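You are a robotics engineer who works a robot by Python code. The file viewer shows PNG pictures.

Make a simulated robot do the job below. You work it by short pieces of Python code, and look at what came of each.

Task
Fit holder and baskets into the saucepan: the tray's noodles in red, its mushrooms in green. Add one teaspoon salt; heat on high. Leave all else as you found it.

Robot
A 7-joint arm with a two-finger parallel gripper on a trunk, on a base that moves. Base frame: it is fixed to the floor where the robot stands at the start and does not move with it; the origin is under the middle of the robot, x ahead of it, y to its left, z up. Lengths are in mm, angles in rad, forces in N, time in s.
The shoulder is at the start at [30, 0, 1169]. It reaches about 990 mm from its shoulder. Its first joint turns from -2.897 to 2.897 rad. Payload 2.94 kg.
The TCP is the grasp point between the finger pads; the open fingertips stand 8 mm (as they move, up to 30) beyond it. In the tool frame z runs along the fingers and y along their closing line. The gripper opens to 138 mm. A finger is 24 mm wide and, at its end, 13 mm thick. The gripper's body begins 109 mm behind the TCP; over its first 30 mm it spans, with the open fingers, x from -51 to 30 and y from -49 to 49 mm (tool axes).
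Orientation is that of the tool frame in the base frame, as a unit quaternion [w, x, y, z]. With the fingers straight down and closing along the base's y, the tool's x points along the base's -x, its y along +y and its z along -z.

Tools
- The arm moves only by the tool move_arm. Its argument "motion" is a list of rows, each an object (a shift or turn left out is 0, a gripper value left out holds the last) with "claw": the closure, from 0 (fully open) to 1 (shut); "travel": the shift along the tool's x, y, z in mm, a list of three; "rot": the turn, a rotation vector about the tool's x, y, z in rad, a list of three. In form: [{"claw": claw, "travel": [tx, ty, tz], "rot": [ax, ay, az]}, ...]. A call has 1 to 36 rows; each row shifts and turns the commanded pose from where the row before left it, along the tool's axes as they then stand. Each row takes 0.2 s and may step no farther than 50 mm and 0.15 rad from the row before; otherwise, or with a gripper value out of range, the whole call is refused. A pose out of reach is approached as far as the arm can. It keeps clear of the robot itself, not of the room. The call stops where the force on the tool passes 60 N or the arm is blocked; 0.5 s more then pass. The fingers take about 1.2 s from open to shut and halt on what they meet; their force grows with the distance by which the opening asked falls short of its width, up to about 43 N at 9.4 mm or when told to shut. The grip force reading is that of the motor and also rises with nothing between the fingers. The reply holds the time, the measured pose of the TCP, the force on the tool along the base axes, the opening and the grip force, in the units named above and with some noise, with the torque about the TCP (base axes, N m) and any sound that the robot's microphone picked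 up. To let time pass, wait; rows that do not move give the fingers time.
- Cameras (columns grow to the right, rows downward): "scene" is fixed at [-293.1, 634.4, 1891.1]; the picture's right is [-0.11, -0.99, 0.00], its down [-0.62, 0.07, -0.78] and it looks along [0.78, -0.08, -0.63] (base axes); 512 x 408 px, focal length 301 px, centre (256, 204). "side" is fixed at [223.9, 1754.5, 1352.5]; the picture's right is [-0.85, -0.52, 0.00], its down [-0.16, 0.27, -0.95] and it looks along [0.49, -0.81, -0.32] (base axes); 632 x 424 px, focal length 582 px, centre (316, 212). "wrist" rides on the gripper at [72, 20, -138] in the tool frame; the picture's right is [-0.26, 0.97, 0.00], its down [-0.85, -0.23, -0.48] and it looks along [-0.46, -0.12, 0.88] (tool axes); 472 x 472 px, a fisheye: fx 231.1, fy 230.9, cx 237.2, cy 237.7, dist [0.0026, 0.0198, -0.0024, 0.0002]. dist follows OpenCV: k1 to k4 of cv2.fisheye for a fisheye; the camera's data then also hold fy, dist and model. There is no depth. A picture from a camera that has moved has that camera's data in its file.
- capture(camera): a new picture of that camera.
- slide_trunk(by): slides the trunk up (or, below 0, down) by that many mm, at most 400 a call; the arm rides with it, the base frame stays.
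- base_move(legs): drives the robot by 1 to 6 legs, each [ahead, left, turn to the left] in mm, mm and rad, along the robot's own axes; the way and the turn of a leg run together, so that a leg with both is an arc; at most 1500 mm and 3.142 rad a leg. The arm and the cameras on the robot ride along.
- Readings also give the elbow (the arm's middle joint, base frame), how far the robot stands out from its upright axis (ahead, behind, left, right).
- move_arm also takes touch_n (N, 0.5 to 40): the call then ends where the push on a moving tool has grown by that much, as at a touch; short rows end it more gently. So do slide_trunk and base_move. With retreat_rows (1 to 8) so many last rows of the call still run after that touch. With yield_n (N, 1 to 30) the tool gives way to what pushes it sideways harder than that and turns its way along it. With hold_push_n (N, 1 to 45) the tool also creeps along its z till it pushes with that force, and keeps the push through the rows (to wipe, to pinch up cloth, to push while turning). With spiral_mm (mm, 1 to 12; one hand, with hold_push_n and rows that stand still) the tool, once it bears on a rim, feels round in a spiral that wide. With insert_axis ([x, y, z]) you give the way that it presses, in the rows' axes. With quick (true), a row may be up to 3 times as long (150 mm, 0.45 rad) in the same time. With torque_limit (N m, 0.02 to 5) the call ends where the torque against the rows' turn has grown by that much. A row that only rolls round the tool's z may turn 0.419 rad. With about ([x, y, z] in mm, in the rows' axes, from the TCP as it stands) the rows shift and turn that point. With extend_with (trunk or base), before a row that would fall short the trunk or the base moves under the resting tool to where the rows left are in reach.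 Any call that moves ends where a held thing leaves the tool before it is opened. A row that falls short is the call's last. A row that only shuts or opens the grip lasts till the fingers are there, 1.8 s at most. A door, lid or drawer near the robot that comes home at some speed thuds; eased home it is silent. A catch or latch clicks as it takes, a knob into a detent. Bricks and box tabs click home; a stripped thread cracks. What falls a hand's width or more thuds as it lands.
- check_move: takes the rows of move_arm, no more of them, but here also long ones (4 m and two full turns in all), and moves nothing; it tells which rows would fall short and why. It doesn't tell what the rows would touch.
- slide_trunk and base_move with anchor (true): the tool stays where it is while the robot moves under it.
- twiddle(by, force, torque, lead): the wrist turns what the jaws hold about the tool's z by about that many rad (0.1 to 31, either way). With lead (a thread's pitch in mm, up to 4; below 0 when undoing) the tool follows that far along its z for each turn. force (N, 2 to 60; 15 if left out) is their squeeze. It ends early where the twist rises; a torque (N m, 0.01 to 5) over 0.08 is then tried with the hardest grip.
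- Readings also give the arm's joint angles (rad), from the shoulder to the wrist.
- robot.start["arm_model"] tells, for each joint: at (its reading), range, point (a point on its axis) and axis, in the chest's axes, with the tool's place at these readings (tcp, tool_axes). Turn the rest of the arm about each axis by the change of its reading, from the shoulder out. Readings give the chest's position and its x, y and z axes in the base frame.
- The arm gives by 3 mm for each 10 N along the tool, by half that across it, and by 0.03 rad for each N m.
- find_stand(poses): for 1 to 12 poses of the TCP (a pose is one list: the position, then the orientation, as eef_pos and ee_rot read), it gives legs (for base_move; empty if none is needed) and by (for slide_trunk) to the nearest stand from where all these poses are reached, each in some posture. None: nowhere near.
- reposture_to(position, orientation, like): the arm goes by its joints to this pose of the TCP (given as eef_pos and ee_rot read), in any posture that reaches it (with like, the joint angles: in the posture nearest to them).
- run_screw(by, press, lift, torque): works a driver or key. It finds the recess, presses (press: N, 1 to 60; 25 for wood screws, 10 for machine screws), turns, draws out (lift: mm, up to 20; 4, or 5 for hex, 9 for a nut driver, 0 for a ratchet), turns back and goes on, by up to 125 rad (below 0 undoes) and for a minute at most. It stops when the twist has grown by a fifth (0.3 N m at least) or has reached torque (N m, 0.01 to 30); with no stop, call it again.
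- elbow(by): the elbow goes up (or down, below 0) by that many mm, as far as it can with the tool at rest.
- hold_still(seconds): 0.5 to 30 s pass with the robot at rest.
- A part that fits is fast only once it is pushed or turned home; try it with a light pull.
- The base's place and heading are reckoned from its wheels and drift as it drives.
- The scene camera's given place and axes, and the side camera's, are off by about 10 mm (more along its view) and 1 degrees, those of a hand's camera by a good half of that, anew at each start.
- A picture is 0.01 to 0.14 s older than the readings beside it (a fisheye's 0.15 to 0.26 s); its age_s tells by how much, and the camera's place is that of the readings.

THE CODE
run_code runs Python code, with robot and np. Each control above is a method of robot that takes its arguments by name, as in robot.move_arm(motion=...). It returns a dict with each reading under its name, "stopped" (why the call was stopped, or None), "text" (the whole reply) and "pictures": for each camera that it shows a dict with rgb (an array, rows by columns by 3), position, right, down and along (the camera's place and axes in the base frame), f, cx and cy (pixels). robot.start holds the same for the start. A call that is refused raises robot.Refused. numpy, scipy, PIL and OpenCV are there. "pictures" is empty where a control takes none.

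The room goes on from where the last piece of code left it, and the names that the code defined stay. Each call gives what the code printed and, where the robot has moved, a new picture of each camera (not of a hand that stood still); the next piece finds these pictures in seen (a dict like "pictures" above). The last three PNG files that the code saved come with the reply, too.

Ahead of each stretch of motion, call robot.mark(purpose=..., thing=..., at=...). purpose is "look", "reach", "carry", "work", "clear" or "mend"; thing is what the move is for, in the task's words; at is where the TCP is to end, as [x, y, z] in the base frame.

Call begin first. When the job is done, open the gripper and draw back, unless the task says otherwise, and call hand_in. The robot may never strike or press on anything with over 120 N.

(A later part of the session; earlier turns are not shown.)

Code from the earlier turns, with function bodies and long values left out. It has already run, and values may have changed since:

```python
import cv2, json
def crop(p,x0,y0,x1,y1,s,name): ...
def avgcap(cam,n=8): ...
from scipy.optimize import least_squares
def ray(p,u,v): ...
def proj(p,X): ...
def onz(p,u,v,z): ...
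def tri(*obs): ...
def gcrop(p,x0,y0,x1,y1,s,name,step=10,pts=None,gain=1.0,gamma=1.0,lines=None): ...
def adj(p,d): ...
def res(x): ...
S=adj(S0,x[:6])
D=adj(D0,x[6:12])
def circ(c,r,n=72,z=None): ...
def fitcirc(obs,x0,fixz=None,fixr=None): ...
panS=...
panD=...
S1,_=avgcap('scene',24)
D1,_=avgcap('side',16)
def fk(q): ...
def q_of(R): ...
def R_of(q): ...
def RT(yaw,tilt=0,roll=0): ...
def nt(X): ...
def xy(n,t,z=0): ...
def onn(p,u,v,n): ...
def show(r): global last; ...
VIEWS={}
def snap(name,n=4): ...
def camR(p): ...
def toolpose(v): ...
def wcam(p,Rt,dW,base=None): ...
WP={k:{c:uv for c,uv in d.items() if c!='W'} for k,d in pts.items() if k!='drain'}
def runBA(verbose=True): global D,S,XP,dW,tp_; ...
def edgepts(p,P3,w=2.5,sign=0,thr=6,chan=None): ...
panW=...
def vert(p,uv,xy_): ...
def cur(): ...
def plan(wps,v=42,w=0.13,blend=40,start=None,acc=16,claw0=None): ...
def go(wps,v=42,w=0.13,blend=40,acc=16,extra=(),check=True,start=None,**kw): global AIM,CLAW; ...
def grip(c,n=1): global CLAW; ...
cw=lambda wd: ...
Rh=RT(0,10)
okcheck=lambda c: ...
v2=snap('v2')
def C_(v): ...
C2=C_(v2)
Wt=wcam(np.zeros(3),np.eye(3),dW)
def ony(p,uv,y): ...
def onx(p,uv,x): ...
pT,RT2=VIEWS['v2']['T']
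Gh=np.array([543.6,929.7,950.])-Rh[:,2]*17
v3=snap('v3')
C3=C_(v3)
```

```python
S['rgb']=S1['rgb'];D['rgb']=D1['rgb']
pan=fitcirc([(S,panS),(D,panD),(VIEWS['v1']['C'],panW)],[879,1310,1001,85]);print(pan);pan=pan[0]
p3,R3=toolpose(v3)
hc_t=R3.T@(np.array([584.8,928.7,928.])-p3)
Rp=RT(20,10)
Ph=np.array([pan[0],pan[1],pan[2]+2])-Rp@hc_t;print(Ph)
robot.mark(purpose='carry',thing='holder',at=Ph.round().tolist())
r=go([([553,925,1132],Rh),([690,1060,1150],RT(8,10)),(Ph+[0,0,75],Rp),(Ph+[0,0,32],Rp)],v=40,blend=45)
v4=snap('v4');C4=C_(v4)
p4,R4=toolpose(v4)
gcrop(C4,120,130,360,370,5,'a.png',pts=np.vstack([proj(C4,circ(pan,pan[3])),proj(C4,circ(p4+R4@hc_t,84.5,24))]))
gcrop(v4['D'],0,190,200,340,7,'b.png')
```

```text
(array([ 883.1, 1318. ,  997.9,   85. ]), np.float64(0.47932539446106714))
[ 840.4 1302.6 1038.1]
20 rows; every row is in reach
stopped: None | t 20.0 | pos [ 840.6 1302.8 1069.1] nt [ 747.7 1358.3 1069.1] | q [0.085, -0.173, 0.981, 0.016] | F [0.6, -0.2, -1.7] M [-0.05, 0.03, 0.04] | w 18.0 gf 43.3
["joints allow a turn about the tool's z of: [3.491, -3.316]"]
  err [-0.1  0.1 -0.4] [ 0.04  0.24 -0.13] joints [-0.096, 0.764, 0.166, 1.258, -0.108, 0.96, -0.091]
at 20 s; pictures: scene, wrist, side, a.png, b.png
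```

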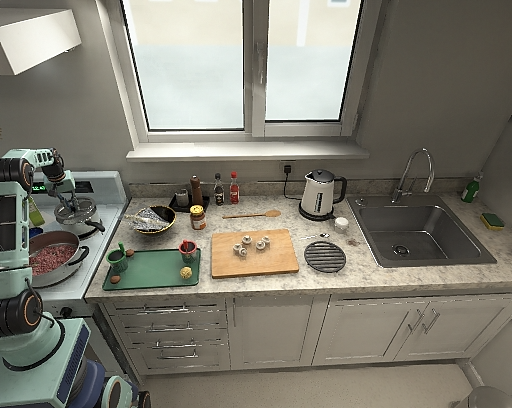

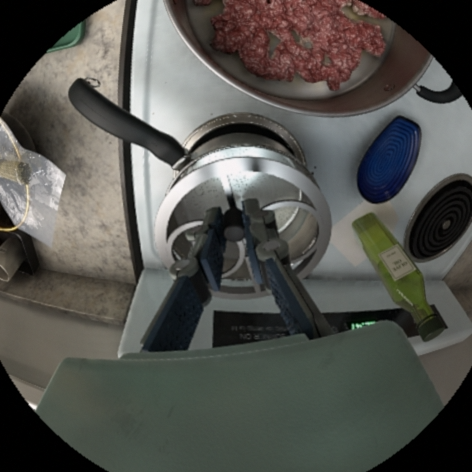

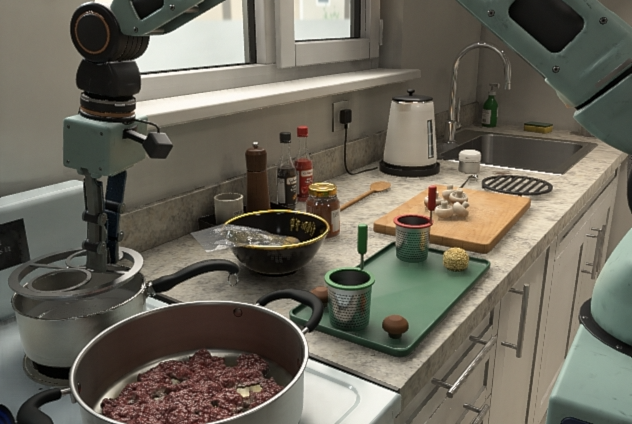

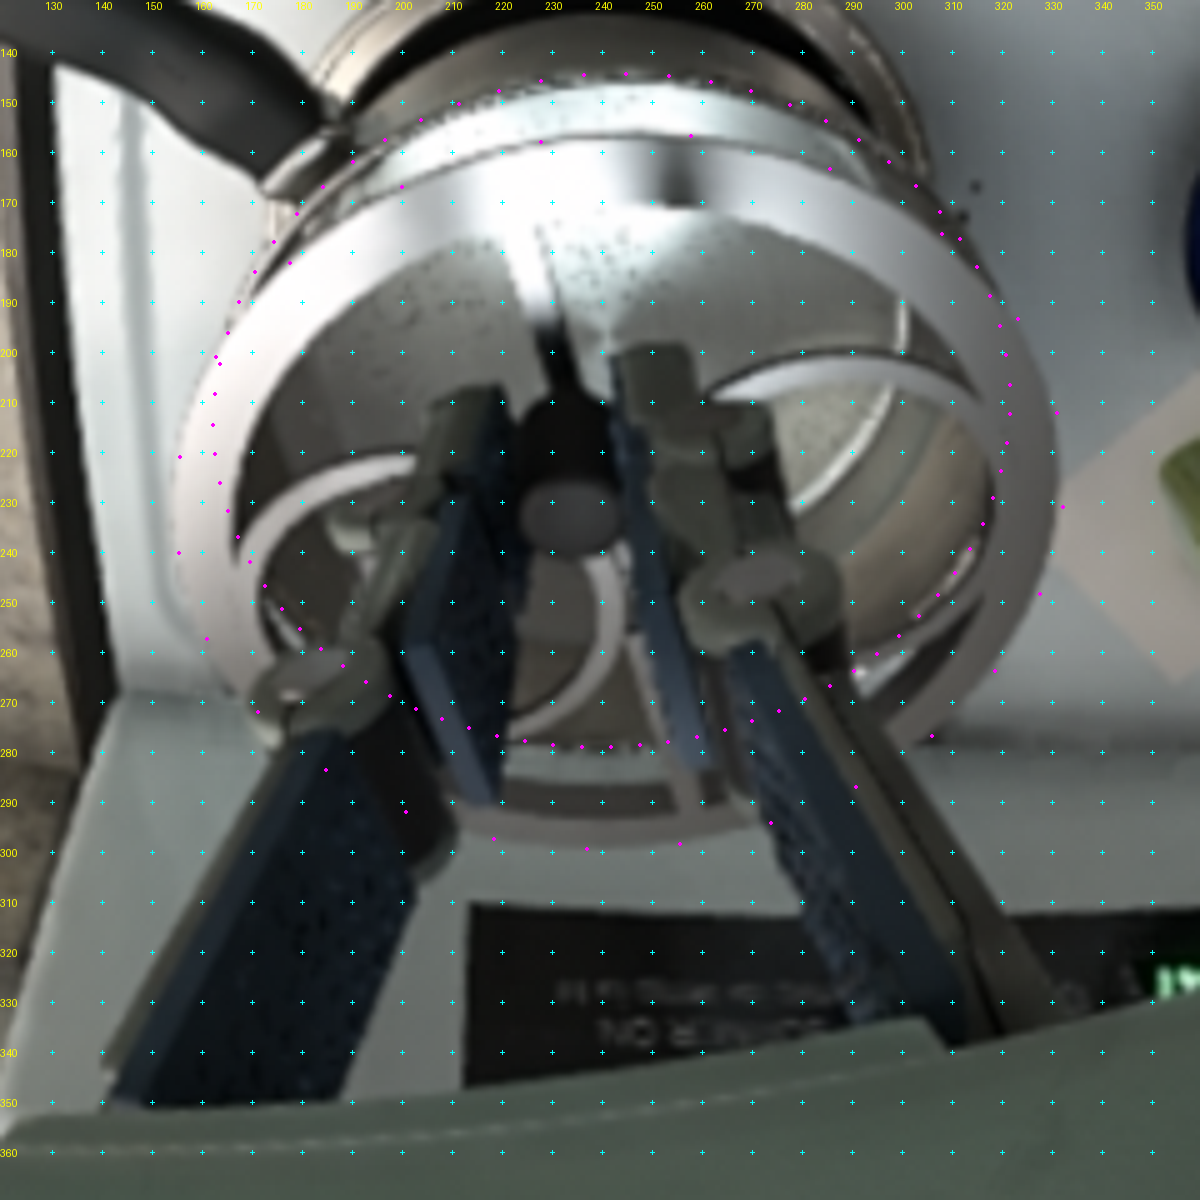

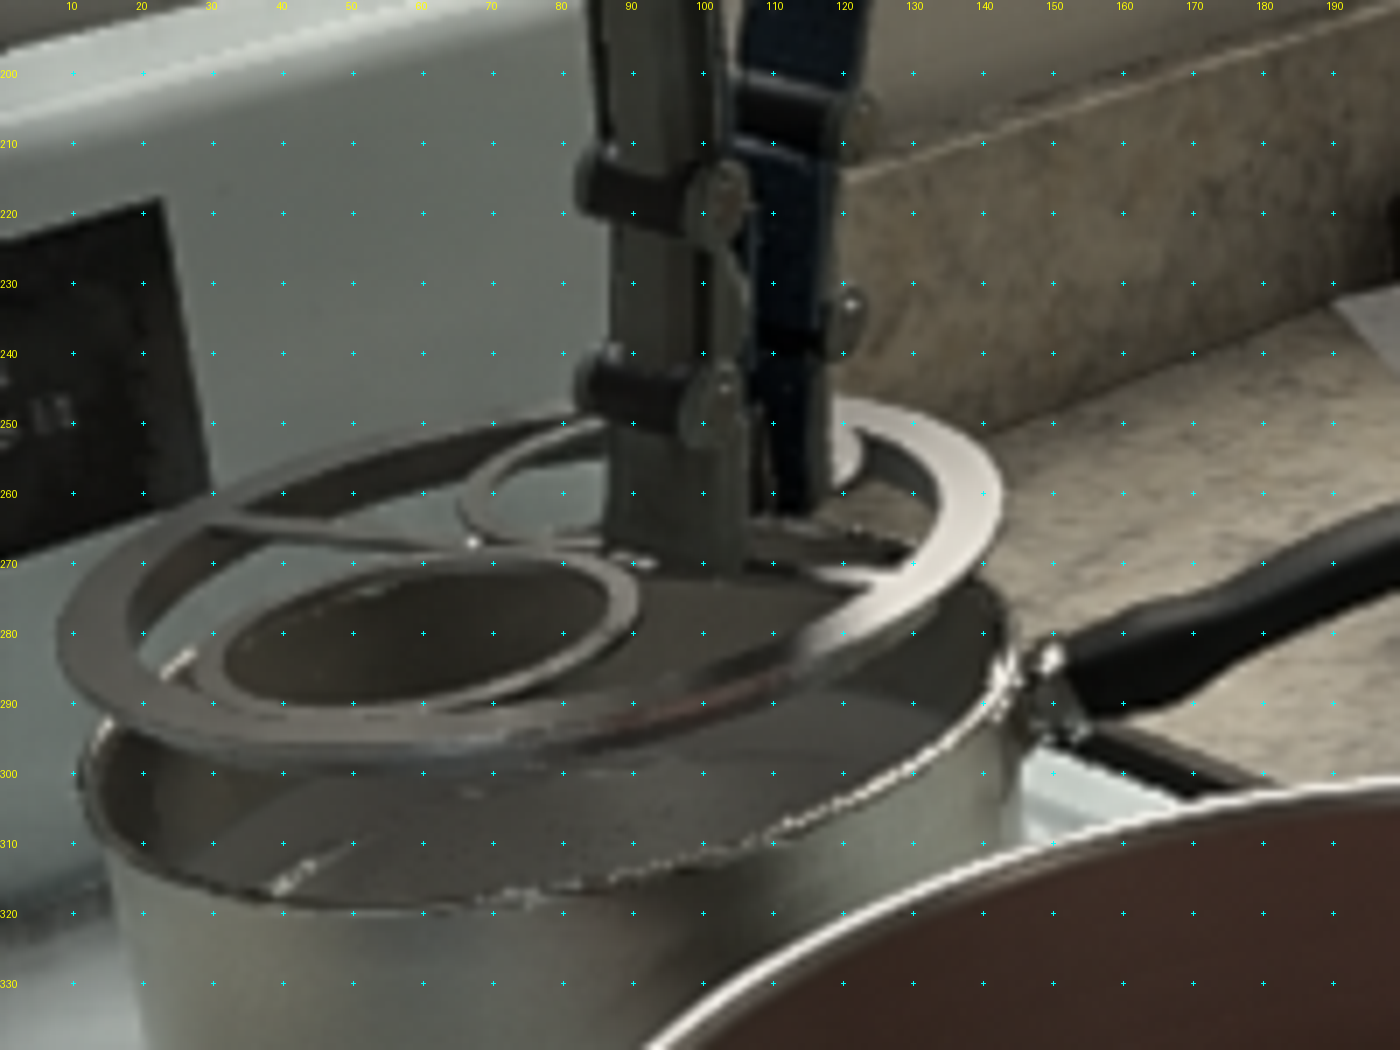

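```python
holW=[(153.2,230),(157,207),(170,187),(190,170.5),(215,160),(245,156.3),(275,160),(300,171),(320,191),(331.2,226),(326,251),(312,269),(300,279),(240,299.3),(215,297),(160,258)]
holD4=[(7.6,281),(14,270.5),(30,261),(60,252),(80,248.5),(120,246.2),(135,250.5),(142.7,261),(137,271.5),(120,282),(100,288.5),(60,295.5),(30,294.3),(15,290)]
panW4=[(195,158.5),(210,150.3),(228,145.8),(245,144.3),(265,146.5),(282,152.5),(300,164),(311,177),(181,172.5),(173,182),(313,240),(305,252),(294,262),(235,279.3),(248,279),(178,256),(173.5,250)]
h=fitcirc([(C4,holW),(D,holD4)],[883,1318,1031,84.5]);print('holder',h)
pp=fitcirc([(C4,panW4),(D,panD)],[883,1318,998,84.5]);print('pan',pp)
print('W only',fitcirc([(C4,holW)],[883,1318,1031,84.5],fixz=h[0][2]),fitcirc([(C4,panW4)],[883,1318,998,84.5],fixz=pp[0][2]))
print('D only',fitcirc([(D,holD4)],[883,1318,1031,84.5],fixz=h[0][2]),fitcirc([(D,panD)],[883,1318,998,84.5],fixz=pp[0][2]))
gcrop(C4,0,215,70,300,12,'a.png',gain=2,step=5)
gcrop(C4,150,130,340,230,7.5,'b.png',pts=proj(C4,circ(pp[0],pp[0][3],40)))
```

```text
holder (array([ 884.3, 1316.5, 1028.7,   85.4]), np.float64(1.005132912893547))
pan (array([ 883.7, 1318. ,  997.9,   85.4]), np.float64(0.5694463754020369))
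W only (array([ 884.9, 1316.7, 1031. ,   86. ]), np.float64(0.4310406489060688)) (array([ 883.9, 1318. ,  998. ,   85.6]), np.float64(0.5982175521660069))
D only (array([ 881.9, 1317.4, 1031. ,   84.1]), np.float64(0.9439674898307014)) (array([ 883.3, 1317.9,  998. ,   85.1]), np.float64(0.448006354336274))
at 20 s; pictures: a.png, b.png
```

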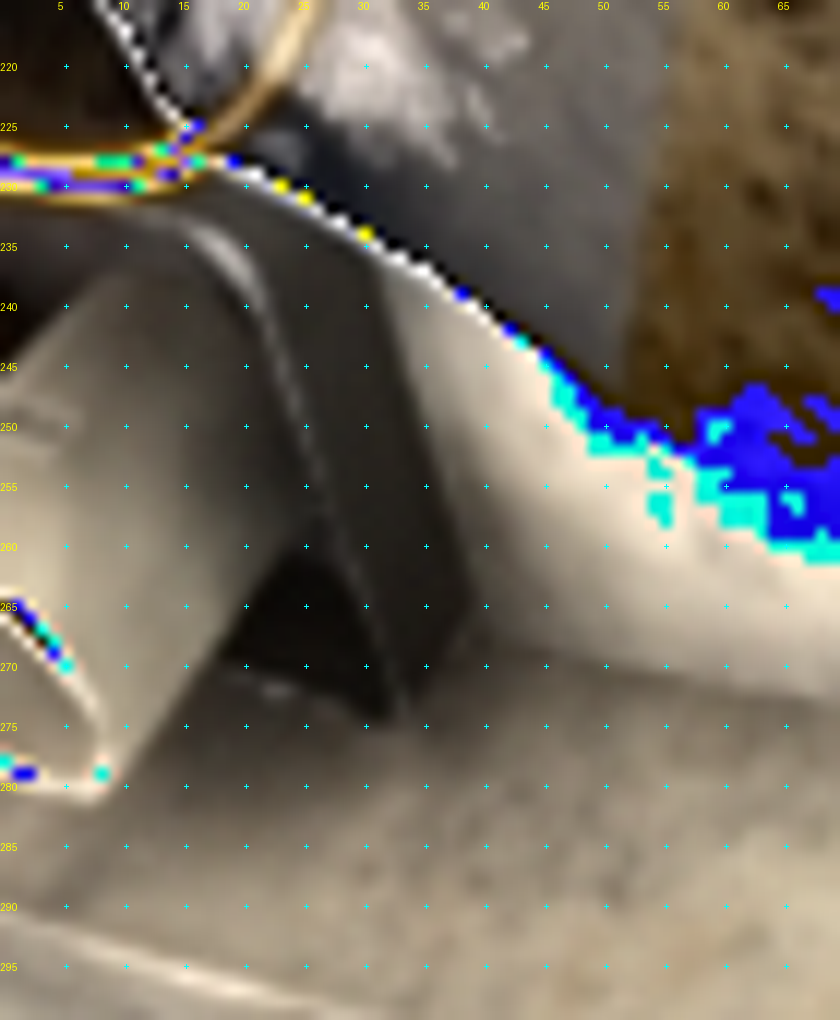

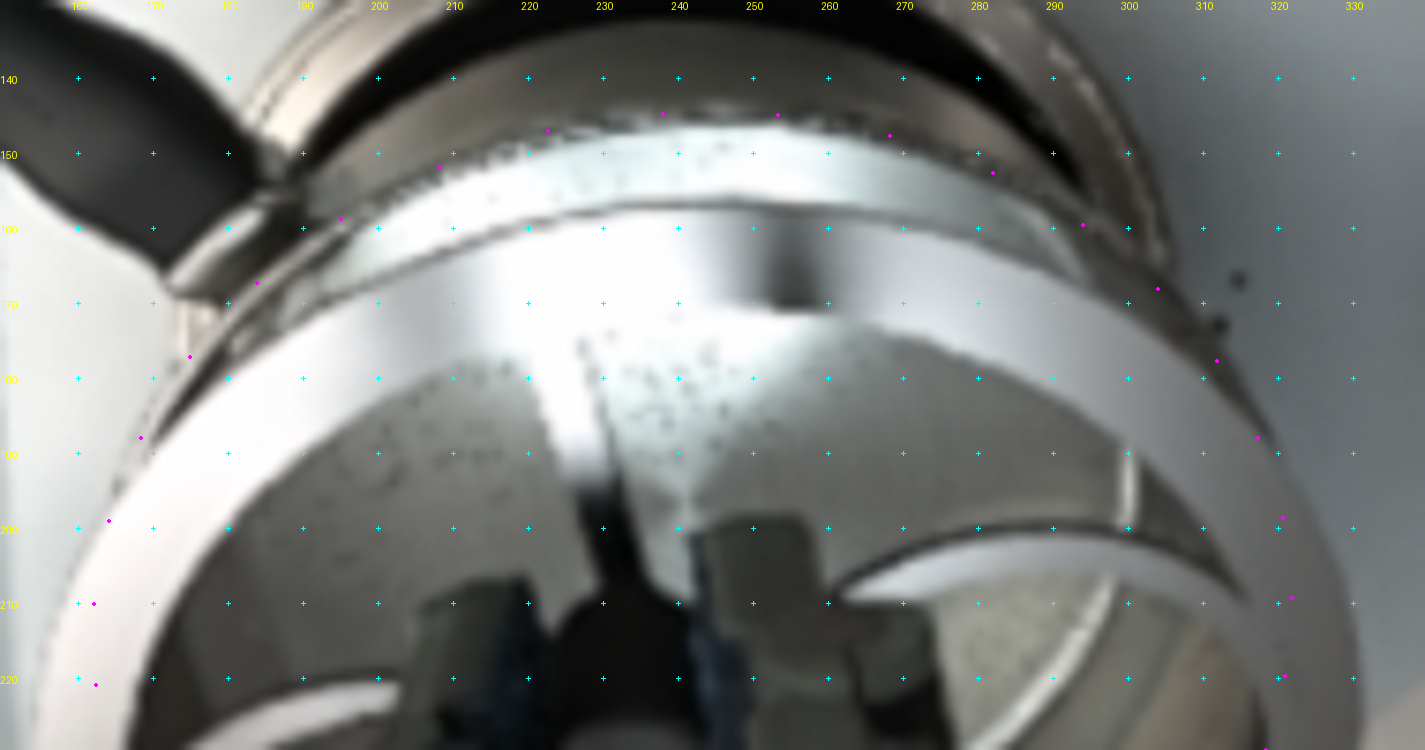

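```python
p,R_=cur()
r=go([(p+[-0.2,1.1,-12],),(p+[-0.2,1.1,-35],)],v=4.5,acc=5,blend=3,touch_n=4)
v5=snap('v5');C5=C_(v5)
gcrop(C5,120,130,360,370,5,'a.png',pts=np.vstack([proj(C5,circ(pp[0],pp[0][3],36))]))
gcrop(v5['D'],0,220,200,370,7,'b.png')
```

```text
9 rows; every row is in reach
stopped: stopped in row 9: the force on the tool changed by as much as was asked; the commanded pose now lies on the row's line, as far along as the tool got | t 22.3 | pos [ 840.2 1305.3 1042.4] nt [ 747.1 1360.7 1042.4] | q [0.086, -0.173, 0.981, 0.015] | F [0.4, 0.0, 0.0] M [0.0, 0.02, 0.04] | w 18.0 gf 42.8
["joints allow a turn about the tool's z of: [3.665, -3.316]", "stopped in row 9: the force on the tool changed by as much as was asked; the commanded pose now lies on the row's line, as far along as the tool got"]
  err [0.6 1.2 7.4] [ 0.   -0.14  0.04] joints [-0.103, 0.794, 0.159, 1.285, -0.113, 0.897, -0.084]
at 22 s; pictures: scene, wrist, side, a.png, b.png
```

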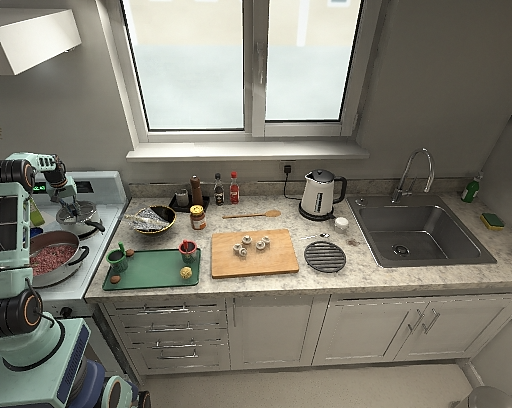

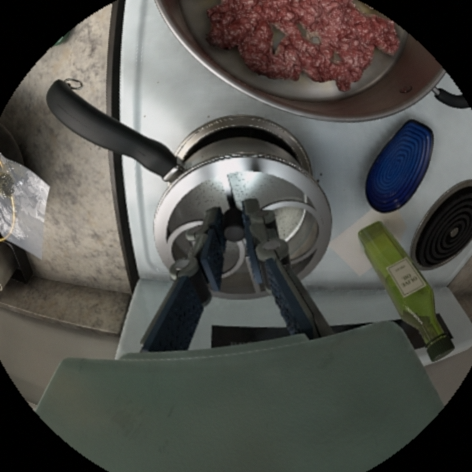

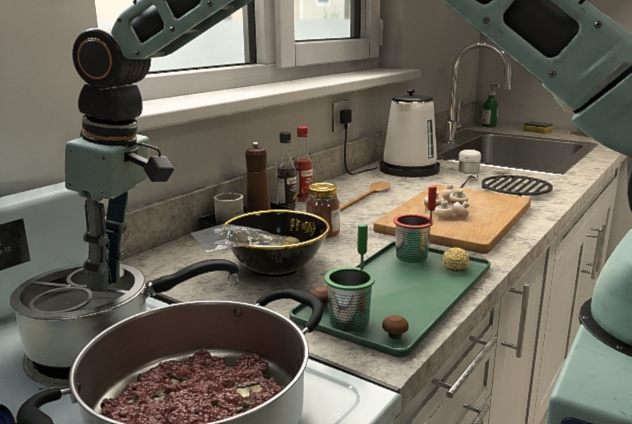

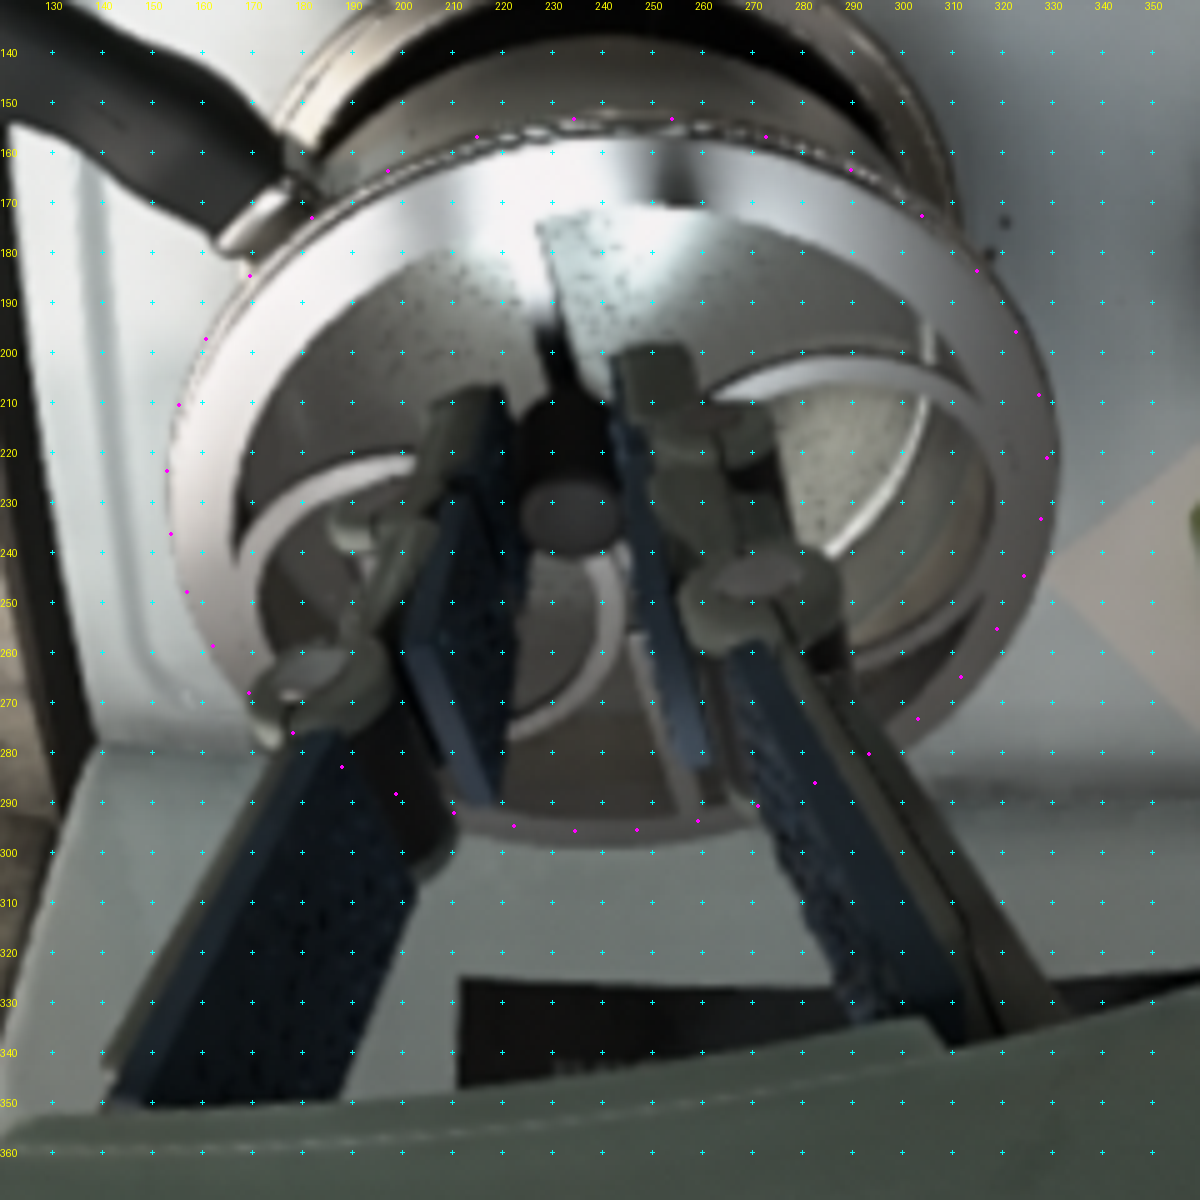

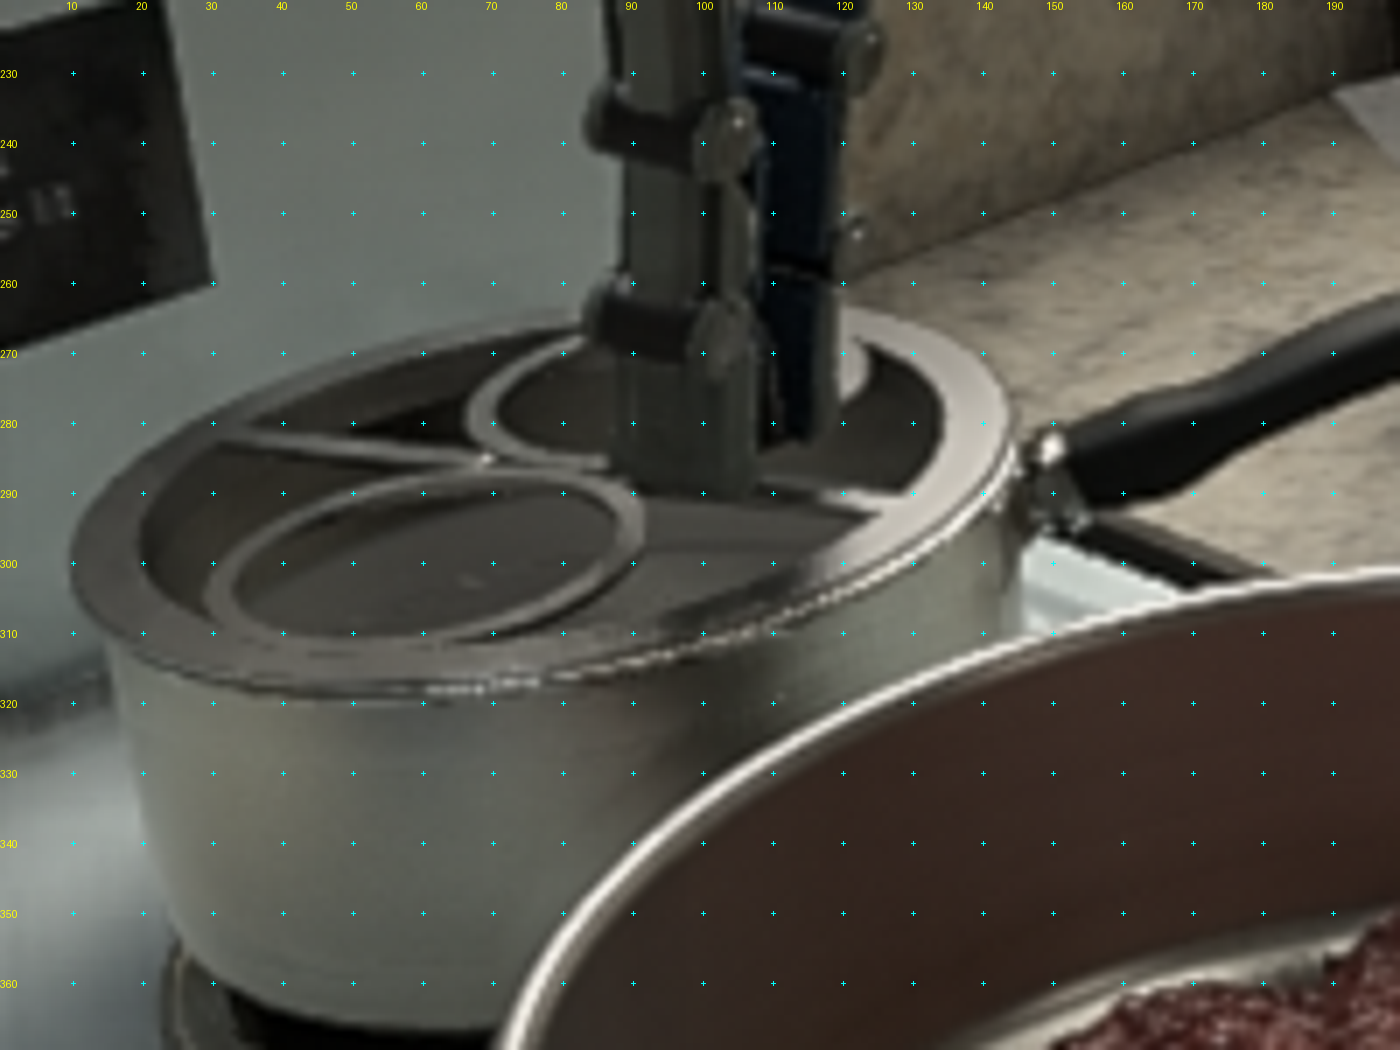

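```python
_g=gcrop
def gcrop(p,*a,gain=1.0,**k): return _g(p,*a,gain=float(gain),**k)
VIEWS['v3']['C']=C3
def blob(p,uv,kind):
    a=p['rgb'].astype(float); a=cv2.resize(a,None,fx=4,fy=4,interpolation=cv2.INTER_CUBIC)
    m=((a[...,0]-a[...,1])/(a.sum(2)+10)>(0.0 if kind=='n' else 0.02)).astype(np.uint8)
    m=cv2.morphologyEx(m,cv2.MORPH_OPEN,np.ones((5,5),np.uint8))
    n,l=cv2.connectedComponents(m);k=l[int(uv[1]*4+2),int(uv[0]*4+2)]
    c=max(cv2.findContours((l==k).astype(np.uint8),cv2.RETR_EXTERNAL,cv2.CHAIN_APPROX_NONE)[0],key=len)[:,0,:]
    return (c[::8]+0.5)/4-0.5
def fitround(obs,x0):
    # body: horizontal disc of radius a swept by a ball of radius b
    Rr=[[ray(p,*uv) for uv in uvs] for p,uvs in obs];O=np.array([o for l in Rr for o,d in l]);Dd=np.array([d for l in Rr for o,d in l])
    def f(x):
        Pc=circ(x[:3],abs(x[3]),90);V=Pc[None]-O[:,None]
        return np.linalg.norm(np.cross(V,Dd[:,None]),axis=2).min(1)-x[4]
    s=least_squares(f,x0,loss='soft_l1');return s.x,round(2*(abs(s.x[3])+s.x[4]),1),np.sqrt(np.mean(s.fun**2)).round(2)
FO={}
for k,kind in (('nest','n'),('m1','m'),('m2','m')):
    obs=[]
    for vv in ('v1','v2','v3'):
        c=VIEWS[vv]['C'];q=proj(c,XP[k]);b=blob(c,q,kind)
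        rad=np.linalg.norm(b-q,axis=1)
        if k=='m2': b=b[(rad<18)]
        obs.append((c,b))
    FO[k]=fitround(obs,[*XP[k],5,15]);print(k,FO[k],[len(o[1]) for o in obs])
for vv in ('v1','v2','v3'):
    c=VIEWS[vv]['C']
    VIEWS[vv]['eg']=edgepts(c,circ(XP['grim']+[0,0,1],29.5,40),3,1,chan=[-1,2,-1],thr=10)
    VIEWS[vv]['er']=edgepts(c,circ(XP['rrim'],29.5,60),3,1,chan=[2,-1,-1],thr=20)
for e,k in (('eg','grim'),('er','rrim')): print(k,fitcirc([(VIEWS[vv]['C'],VIEWS[vv][e]) for vv in ('v1','v2','v3')],[*XP[k],29.5]))
```

```text
nest (array([533. , 801.8, 936.1,   0.9,  22.7]), np.float64(47.1), np.float64(0.54)) [41, 60, 69]
m1 (array([ 525.8, 1071.8,  934.9,    8.2,   10.5]), np.float64(37.3), np.float64(0.4)) [36, 51, 58]
m2 (array([ 664.2, 1047. ,  936.5,    6.2,   12.8]), np.float64(38.0), np.float64(1.07)) [33, 45, 47]
grim (array([ 599.4, 1072.5,  990.8,   29.4]), np.float64(1.0142351114979))
rrim (array([620.2, 793.8, 992. ,  28.9]), np.float64(0.5882352832266835))
at 22 s; pictures: none, as the robot has not moved
```

```python
p,R_=cur()
Rn=RT(0,10)
Gn=np.array([533,801.8,937.])-Rn[:,2]*20
robot.mark(purpose='clear',thing='holder',at=(p+[-15,-5,60]).round().tolist())
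r=grip(cw(42))
v6=snap('v6')
robot.mark(purpose='reach',thing='noodles',at=Gn.round().tolist())
r=go([(p+[-15,-5,95],R_,cw(45)),([660,1030,1150],RT(8,10),cw(60)),(Gn+[-22,25,170],Rn,cw(68)),(Gn-Rn[:,2]*70,Rn),(Gn,Rn,cw(62))],v=46,blend=45)
v7=snap('v7');C7=C_(v7)
gcrop(C7,120,130,360,370,5,'a.png',pts=np.vstack([proj(C7,circ([533,801.8,936],23,24))]))
gcrop(v7['D'],380,170,510,300,8,'b.png')
gcrop(v7['D'],0,220,200,370,6,'c.png')
```

```text
stopped: None | t 23.1 | pos [ 840.2 1305.3 1042.4] nt [ 747.1 1360.7 1042.4] | q [0.086, -0.173, 0.981, 0.015] | F [0.4, -1.1, -0.5] M [0.02, -0.02, -0.04] | w 41.5 gf 0.1
['mean force: [0.37, 0.11, 0.28]', "joints allow a turn about the tool's z of: [3.665, -3.316]"]
21 rows; every row is in reach
stopped: None | t 27.8 | pos [530.9 801.7 957.7] nt [473.7 836.8 957.7] | q [0.087, -0.004, 0.996, -0.002] | F [0.2, -0.3, -0.5] M [0.0, -0.02, 0.0] | w 63.4 gf 0.0
["joints allow a turn about the tool's z of: [4.887, -2.967]"]
  err [ 1.1 -1.   0.4] [-0.17 -0.02  0.29] joints [0.874, 0.618, -0.063, 1.918, 0.356, 0.525, -1.234]
at 28 s; pictures: scene, wrist, side, a.png, b.png, c.png
```

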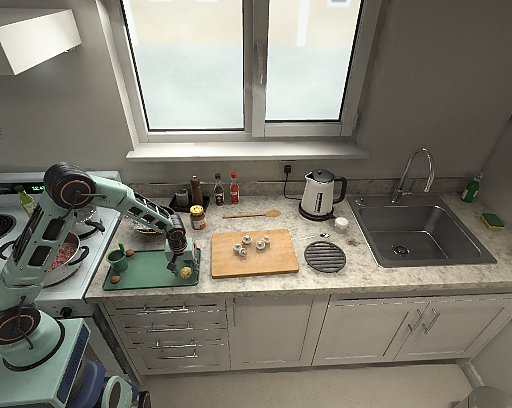

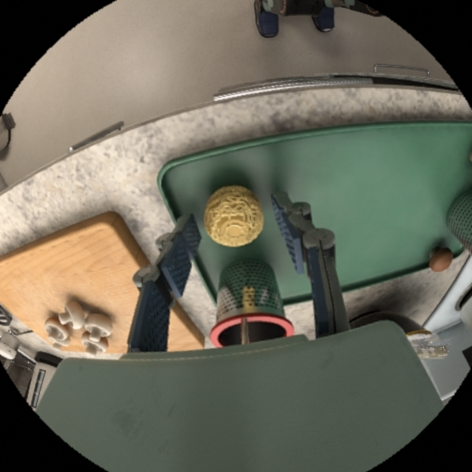

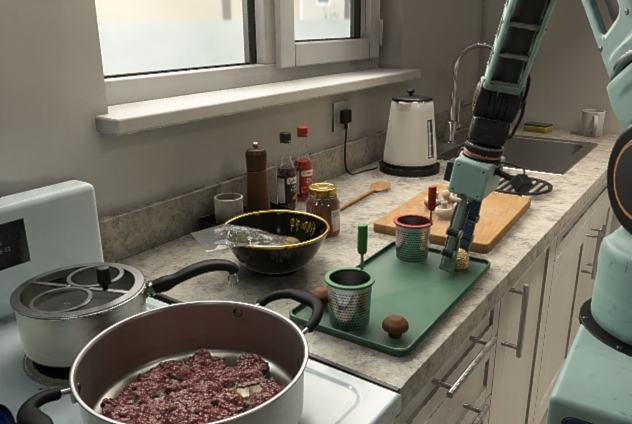

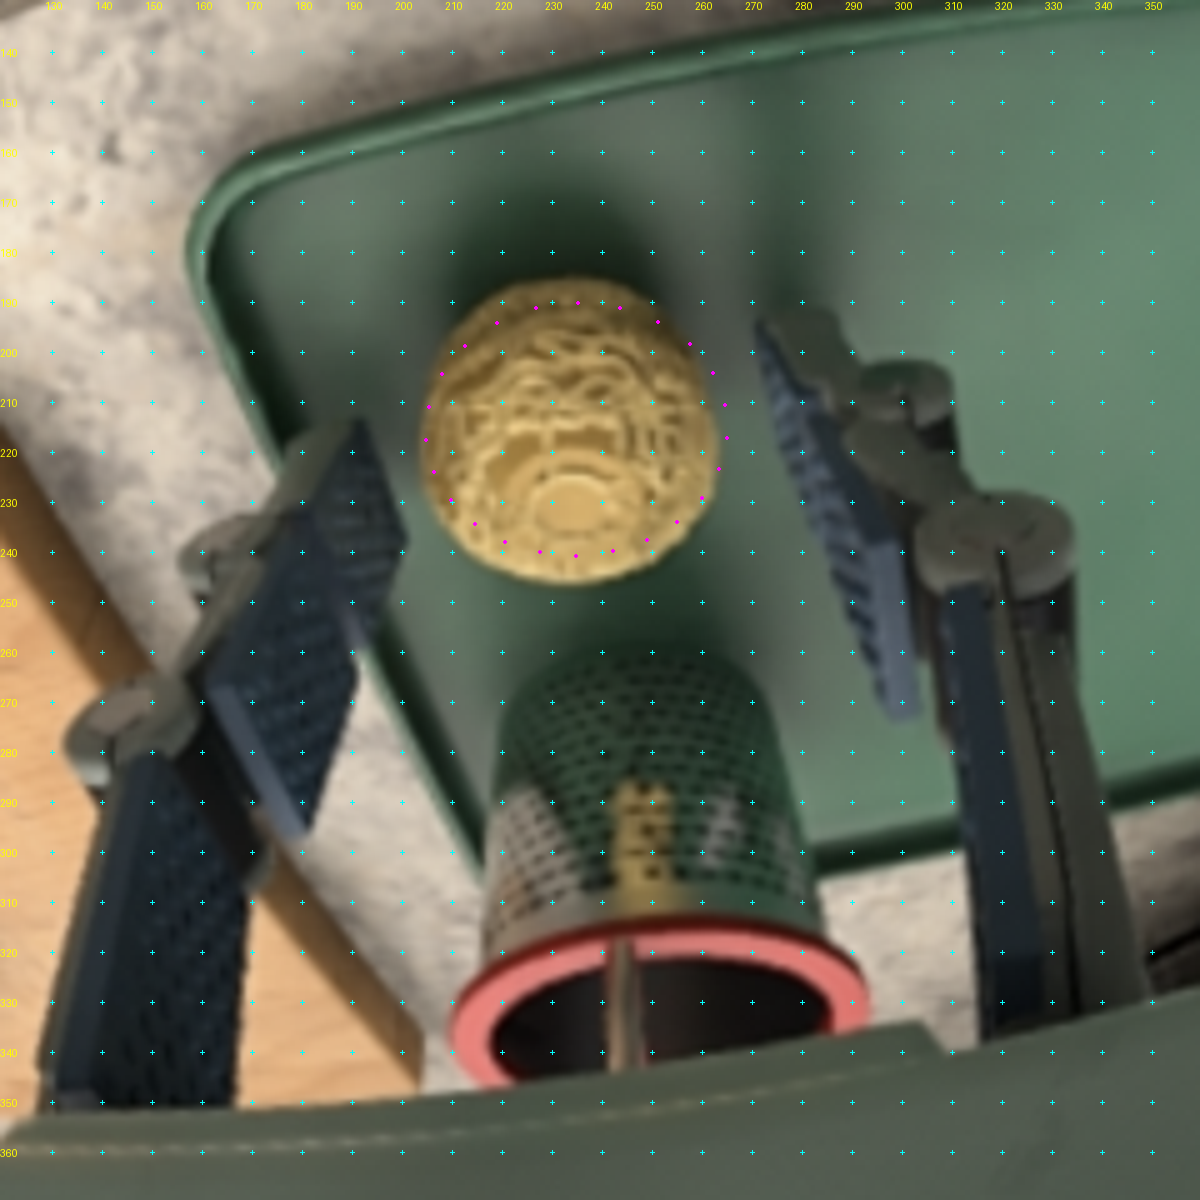

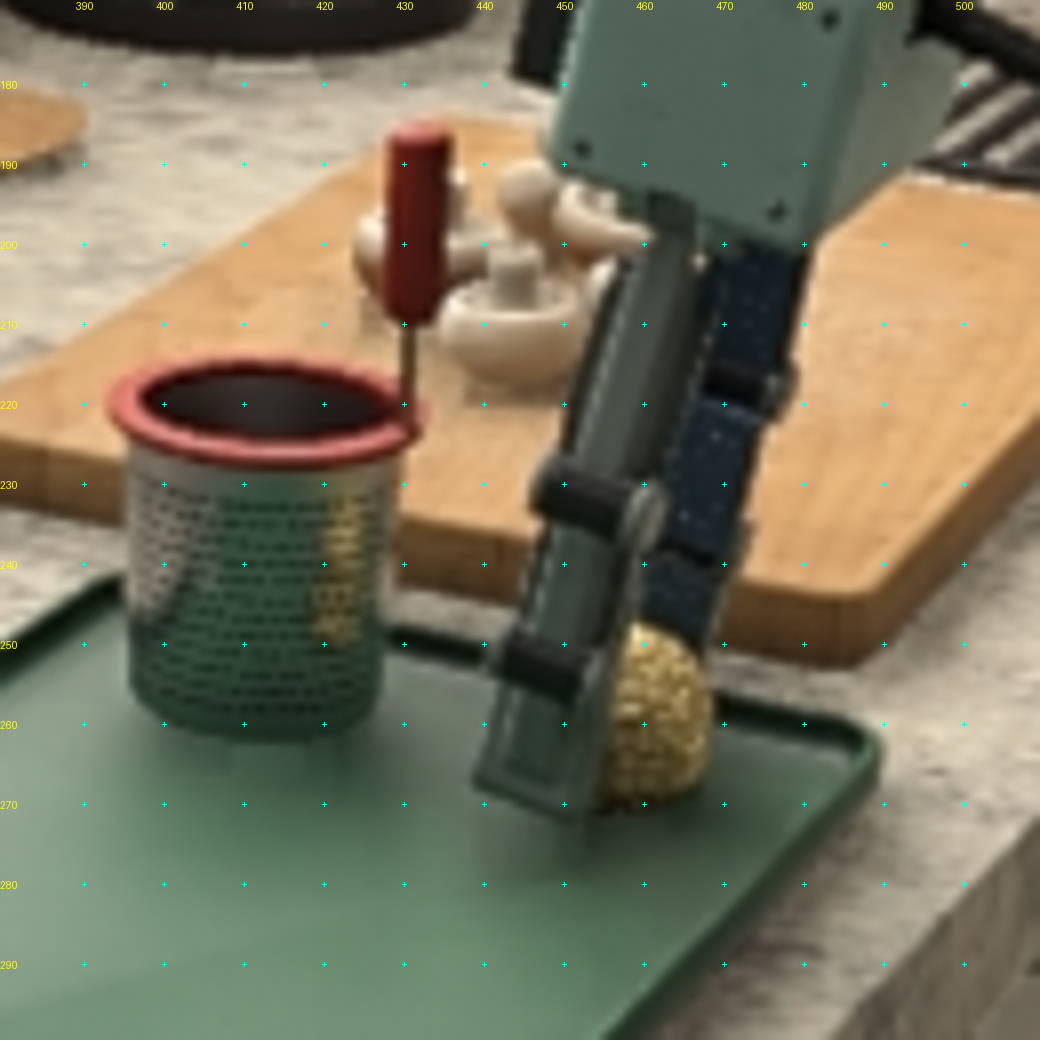

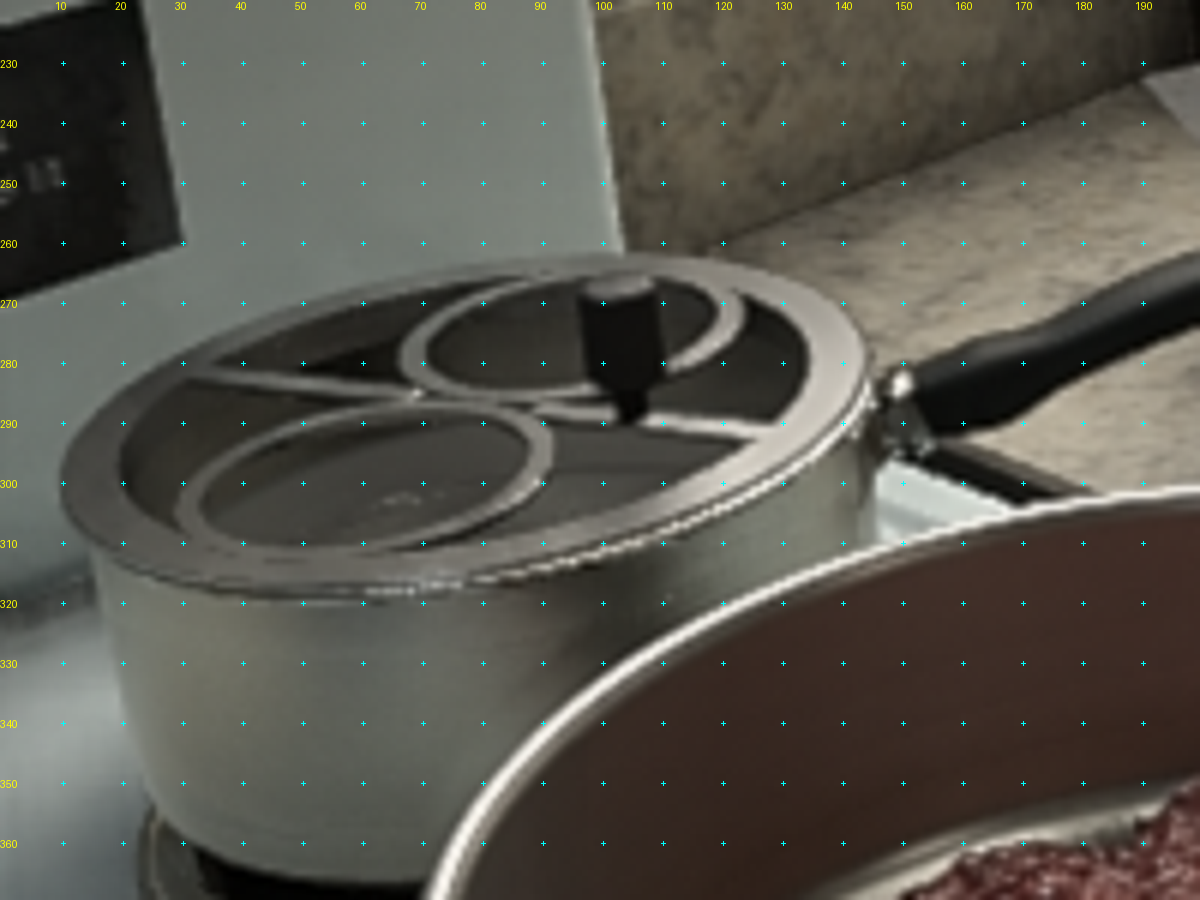

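```python
r=grip(cw(41))
```

```text
stopped: None | t 28.5 | pos [530.8 801.7 957.7] nt [473.6 836.8 957.7] | q [0.087, -0.004, 0.996, -0.002] | F [-0.2, 0.0, 0.7] M [-0.01, -0.01, 0.01] | w 42.9 gf 3.9
['mean force: [0.08, 0.31, 0.42]', "joints allow a turn about the tool's z of: [4.887, -2.967]"]
at 29 s; pictures: scene, wrist, side
```

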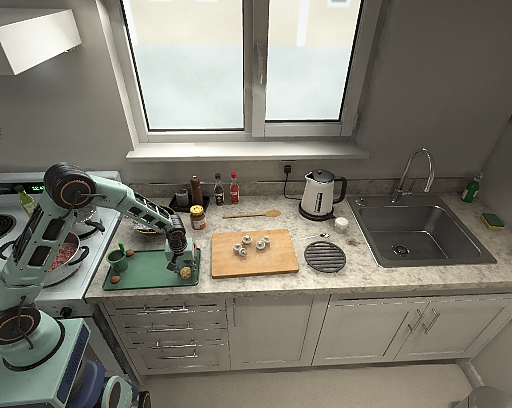

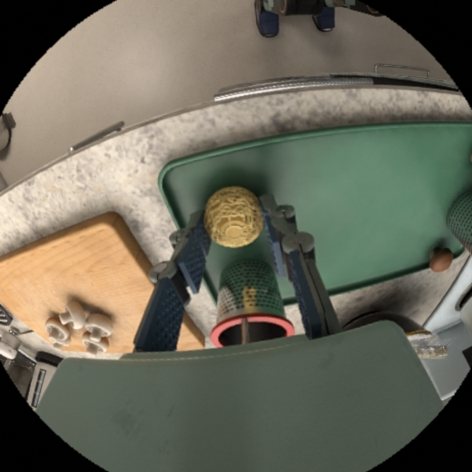

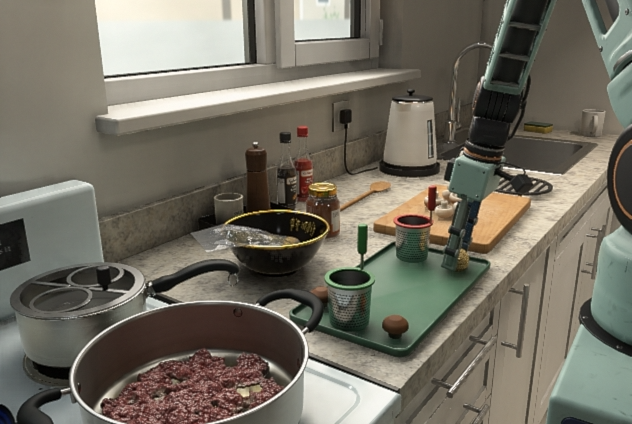

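```python
r=grip(cw(38))
p,R_=cur()
off=np.array([533.5,p[1],0])-[p[0],p[1],0]
Dn=np.array([620.3+1,793.8,1027])-off
robot.mark(purpose='carry',thing='noodles',at=Dn.round().tolist())
r=go([([p[0]+3,p[1],1135],Rn),([Dn[0]+7,Dn[1],1135],Rn),(Dn+[5,0,45],Rn),(Dn,Rn)],v=36,blend=32,acc=12)
v8=snap('v8');C8=C_(v8)
gcrop(C8,140,130,340,330,5,'a.png',pts=np.vstack([proj(C8,circ([620.3,793.8,992],36.7,24))]))
gcrop(v8['D'],360,150,470,270,8,'b.png')
```

```text
stopped: None | t 29.1 | pos [530.8 801.7 957.7] nt [473.6 836.8 957.7] | q [0.087, -0.004, 0.996, -0.002] | F [0.4, 0.0, -0.7] M [0.02, 0.03, -0.01] | w 42.9 gf 14.6
['mean force: [0.05, -0.23, 0.08]', "joints allow a turn about the tool's z of: [4.887, -2.967]"]
14 rows; every row is in reach
stopped: stopped in row 5: the held thing left the tool; the commanded pose is now the measured one | t 30.5 | pos [ 530.9  800.1 1059.1] nt [ 473.8  835.2 1059.1] | q [0.089, -0.003, 0.996, -0.002] | F [-0.2, -0.8, -0.7] M [0.06, 0.01, 0.0] | w 38.4 gf 0.0
["joints allow a turn about the tool's z of: [4.712, -2.967]", 'stopped in row 5: the held thing left the tool; the commanded pose is now the measured one']
  err [-87.9   5.9  32.1] [-0.15 -0.16  0.19] joints [0.827, 0.426, -0.119, 1.874, 0.278, 0.756, -1.136]
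at 31 s; pictures: scene, wrist, side, a.png, b.png
```

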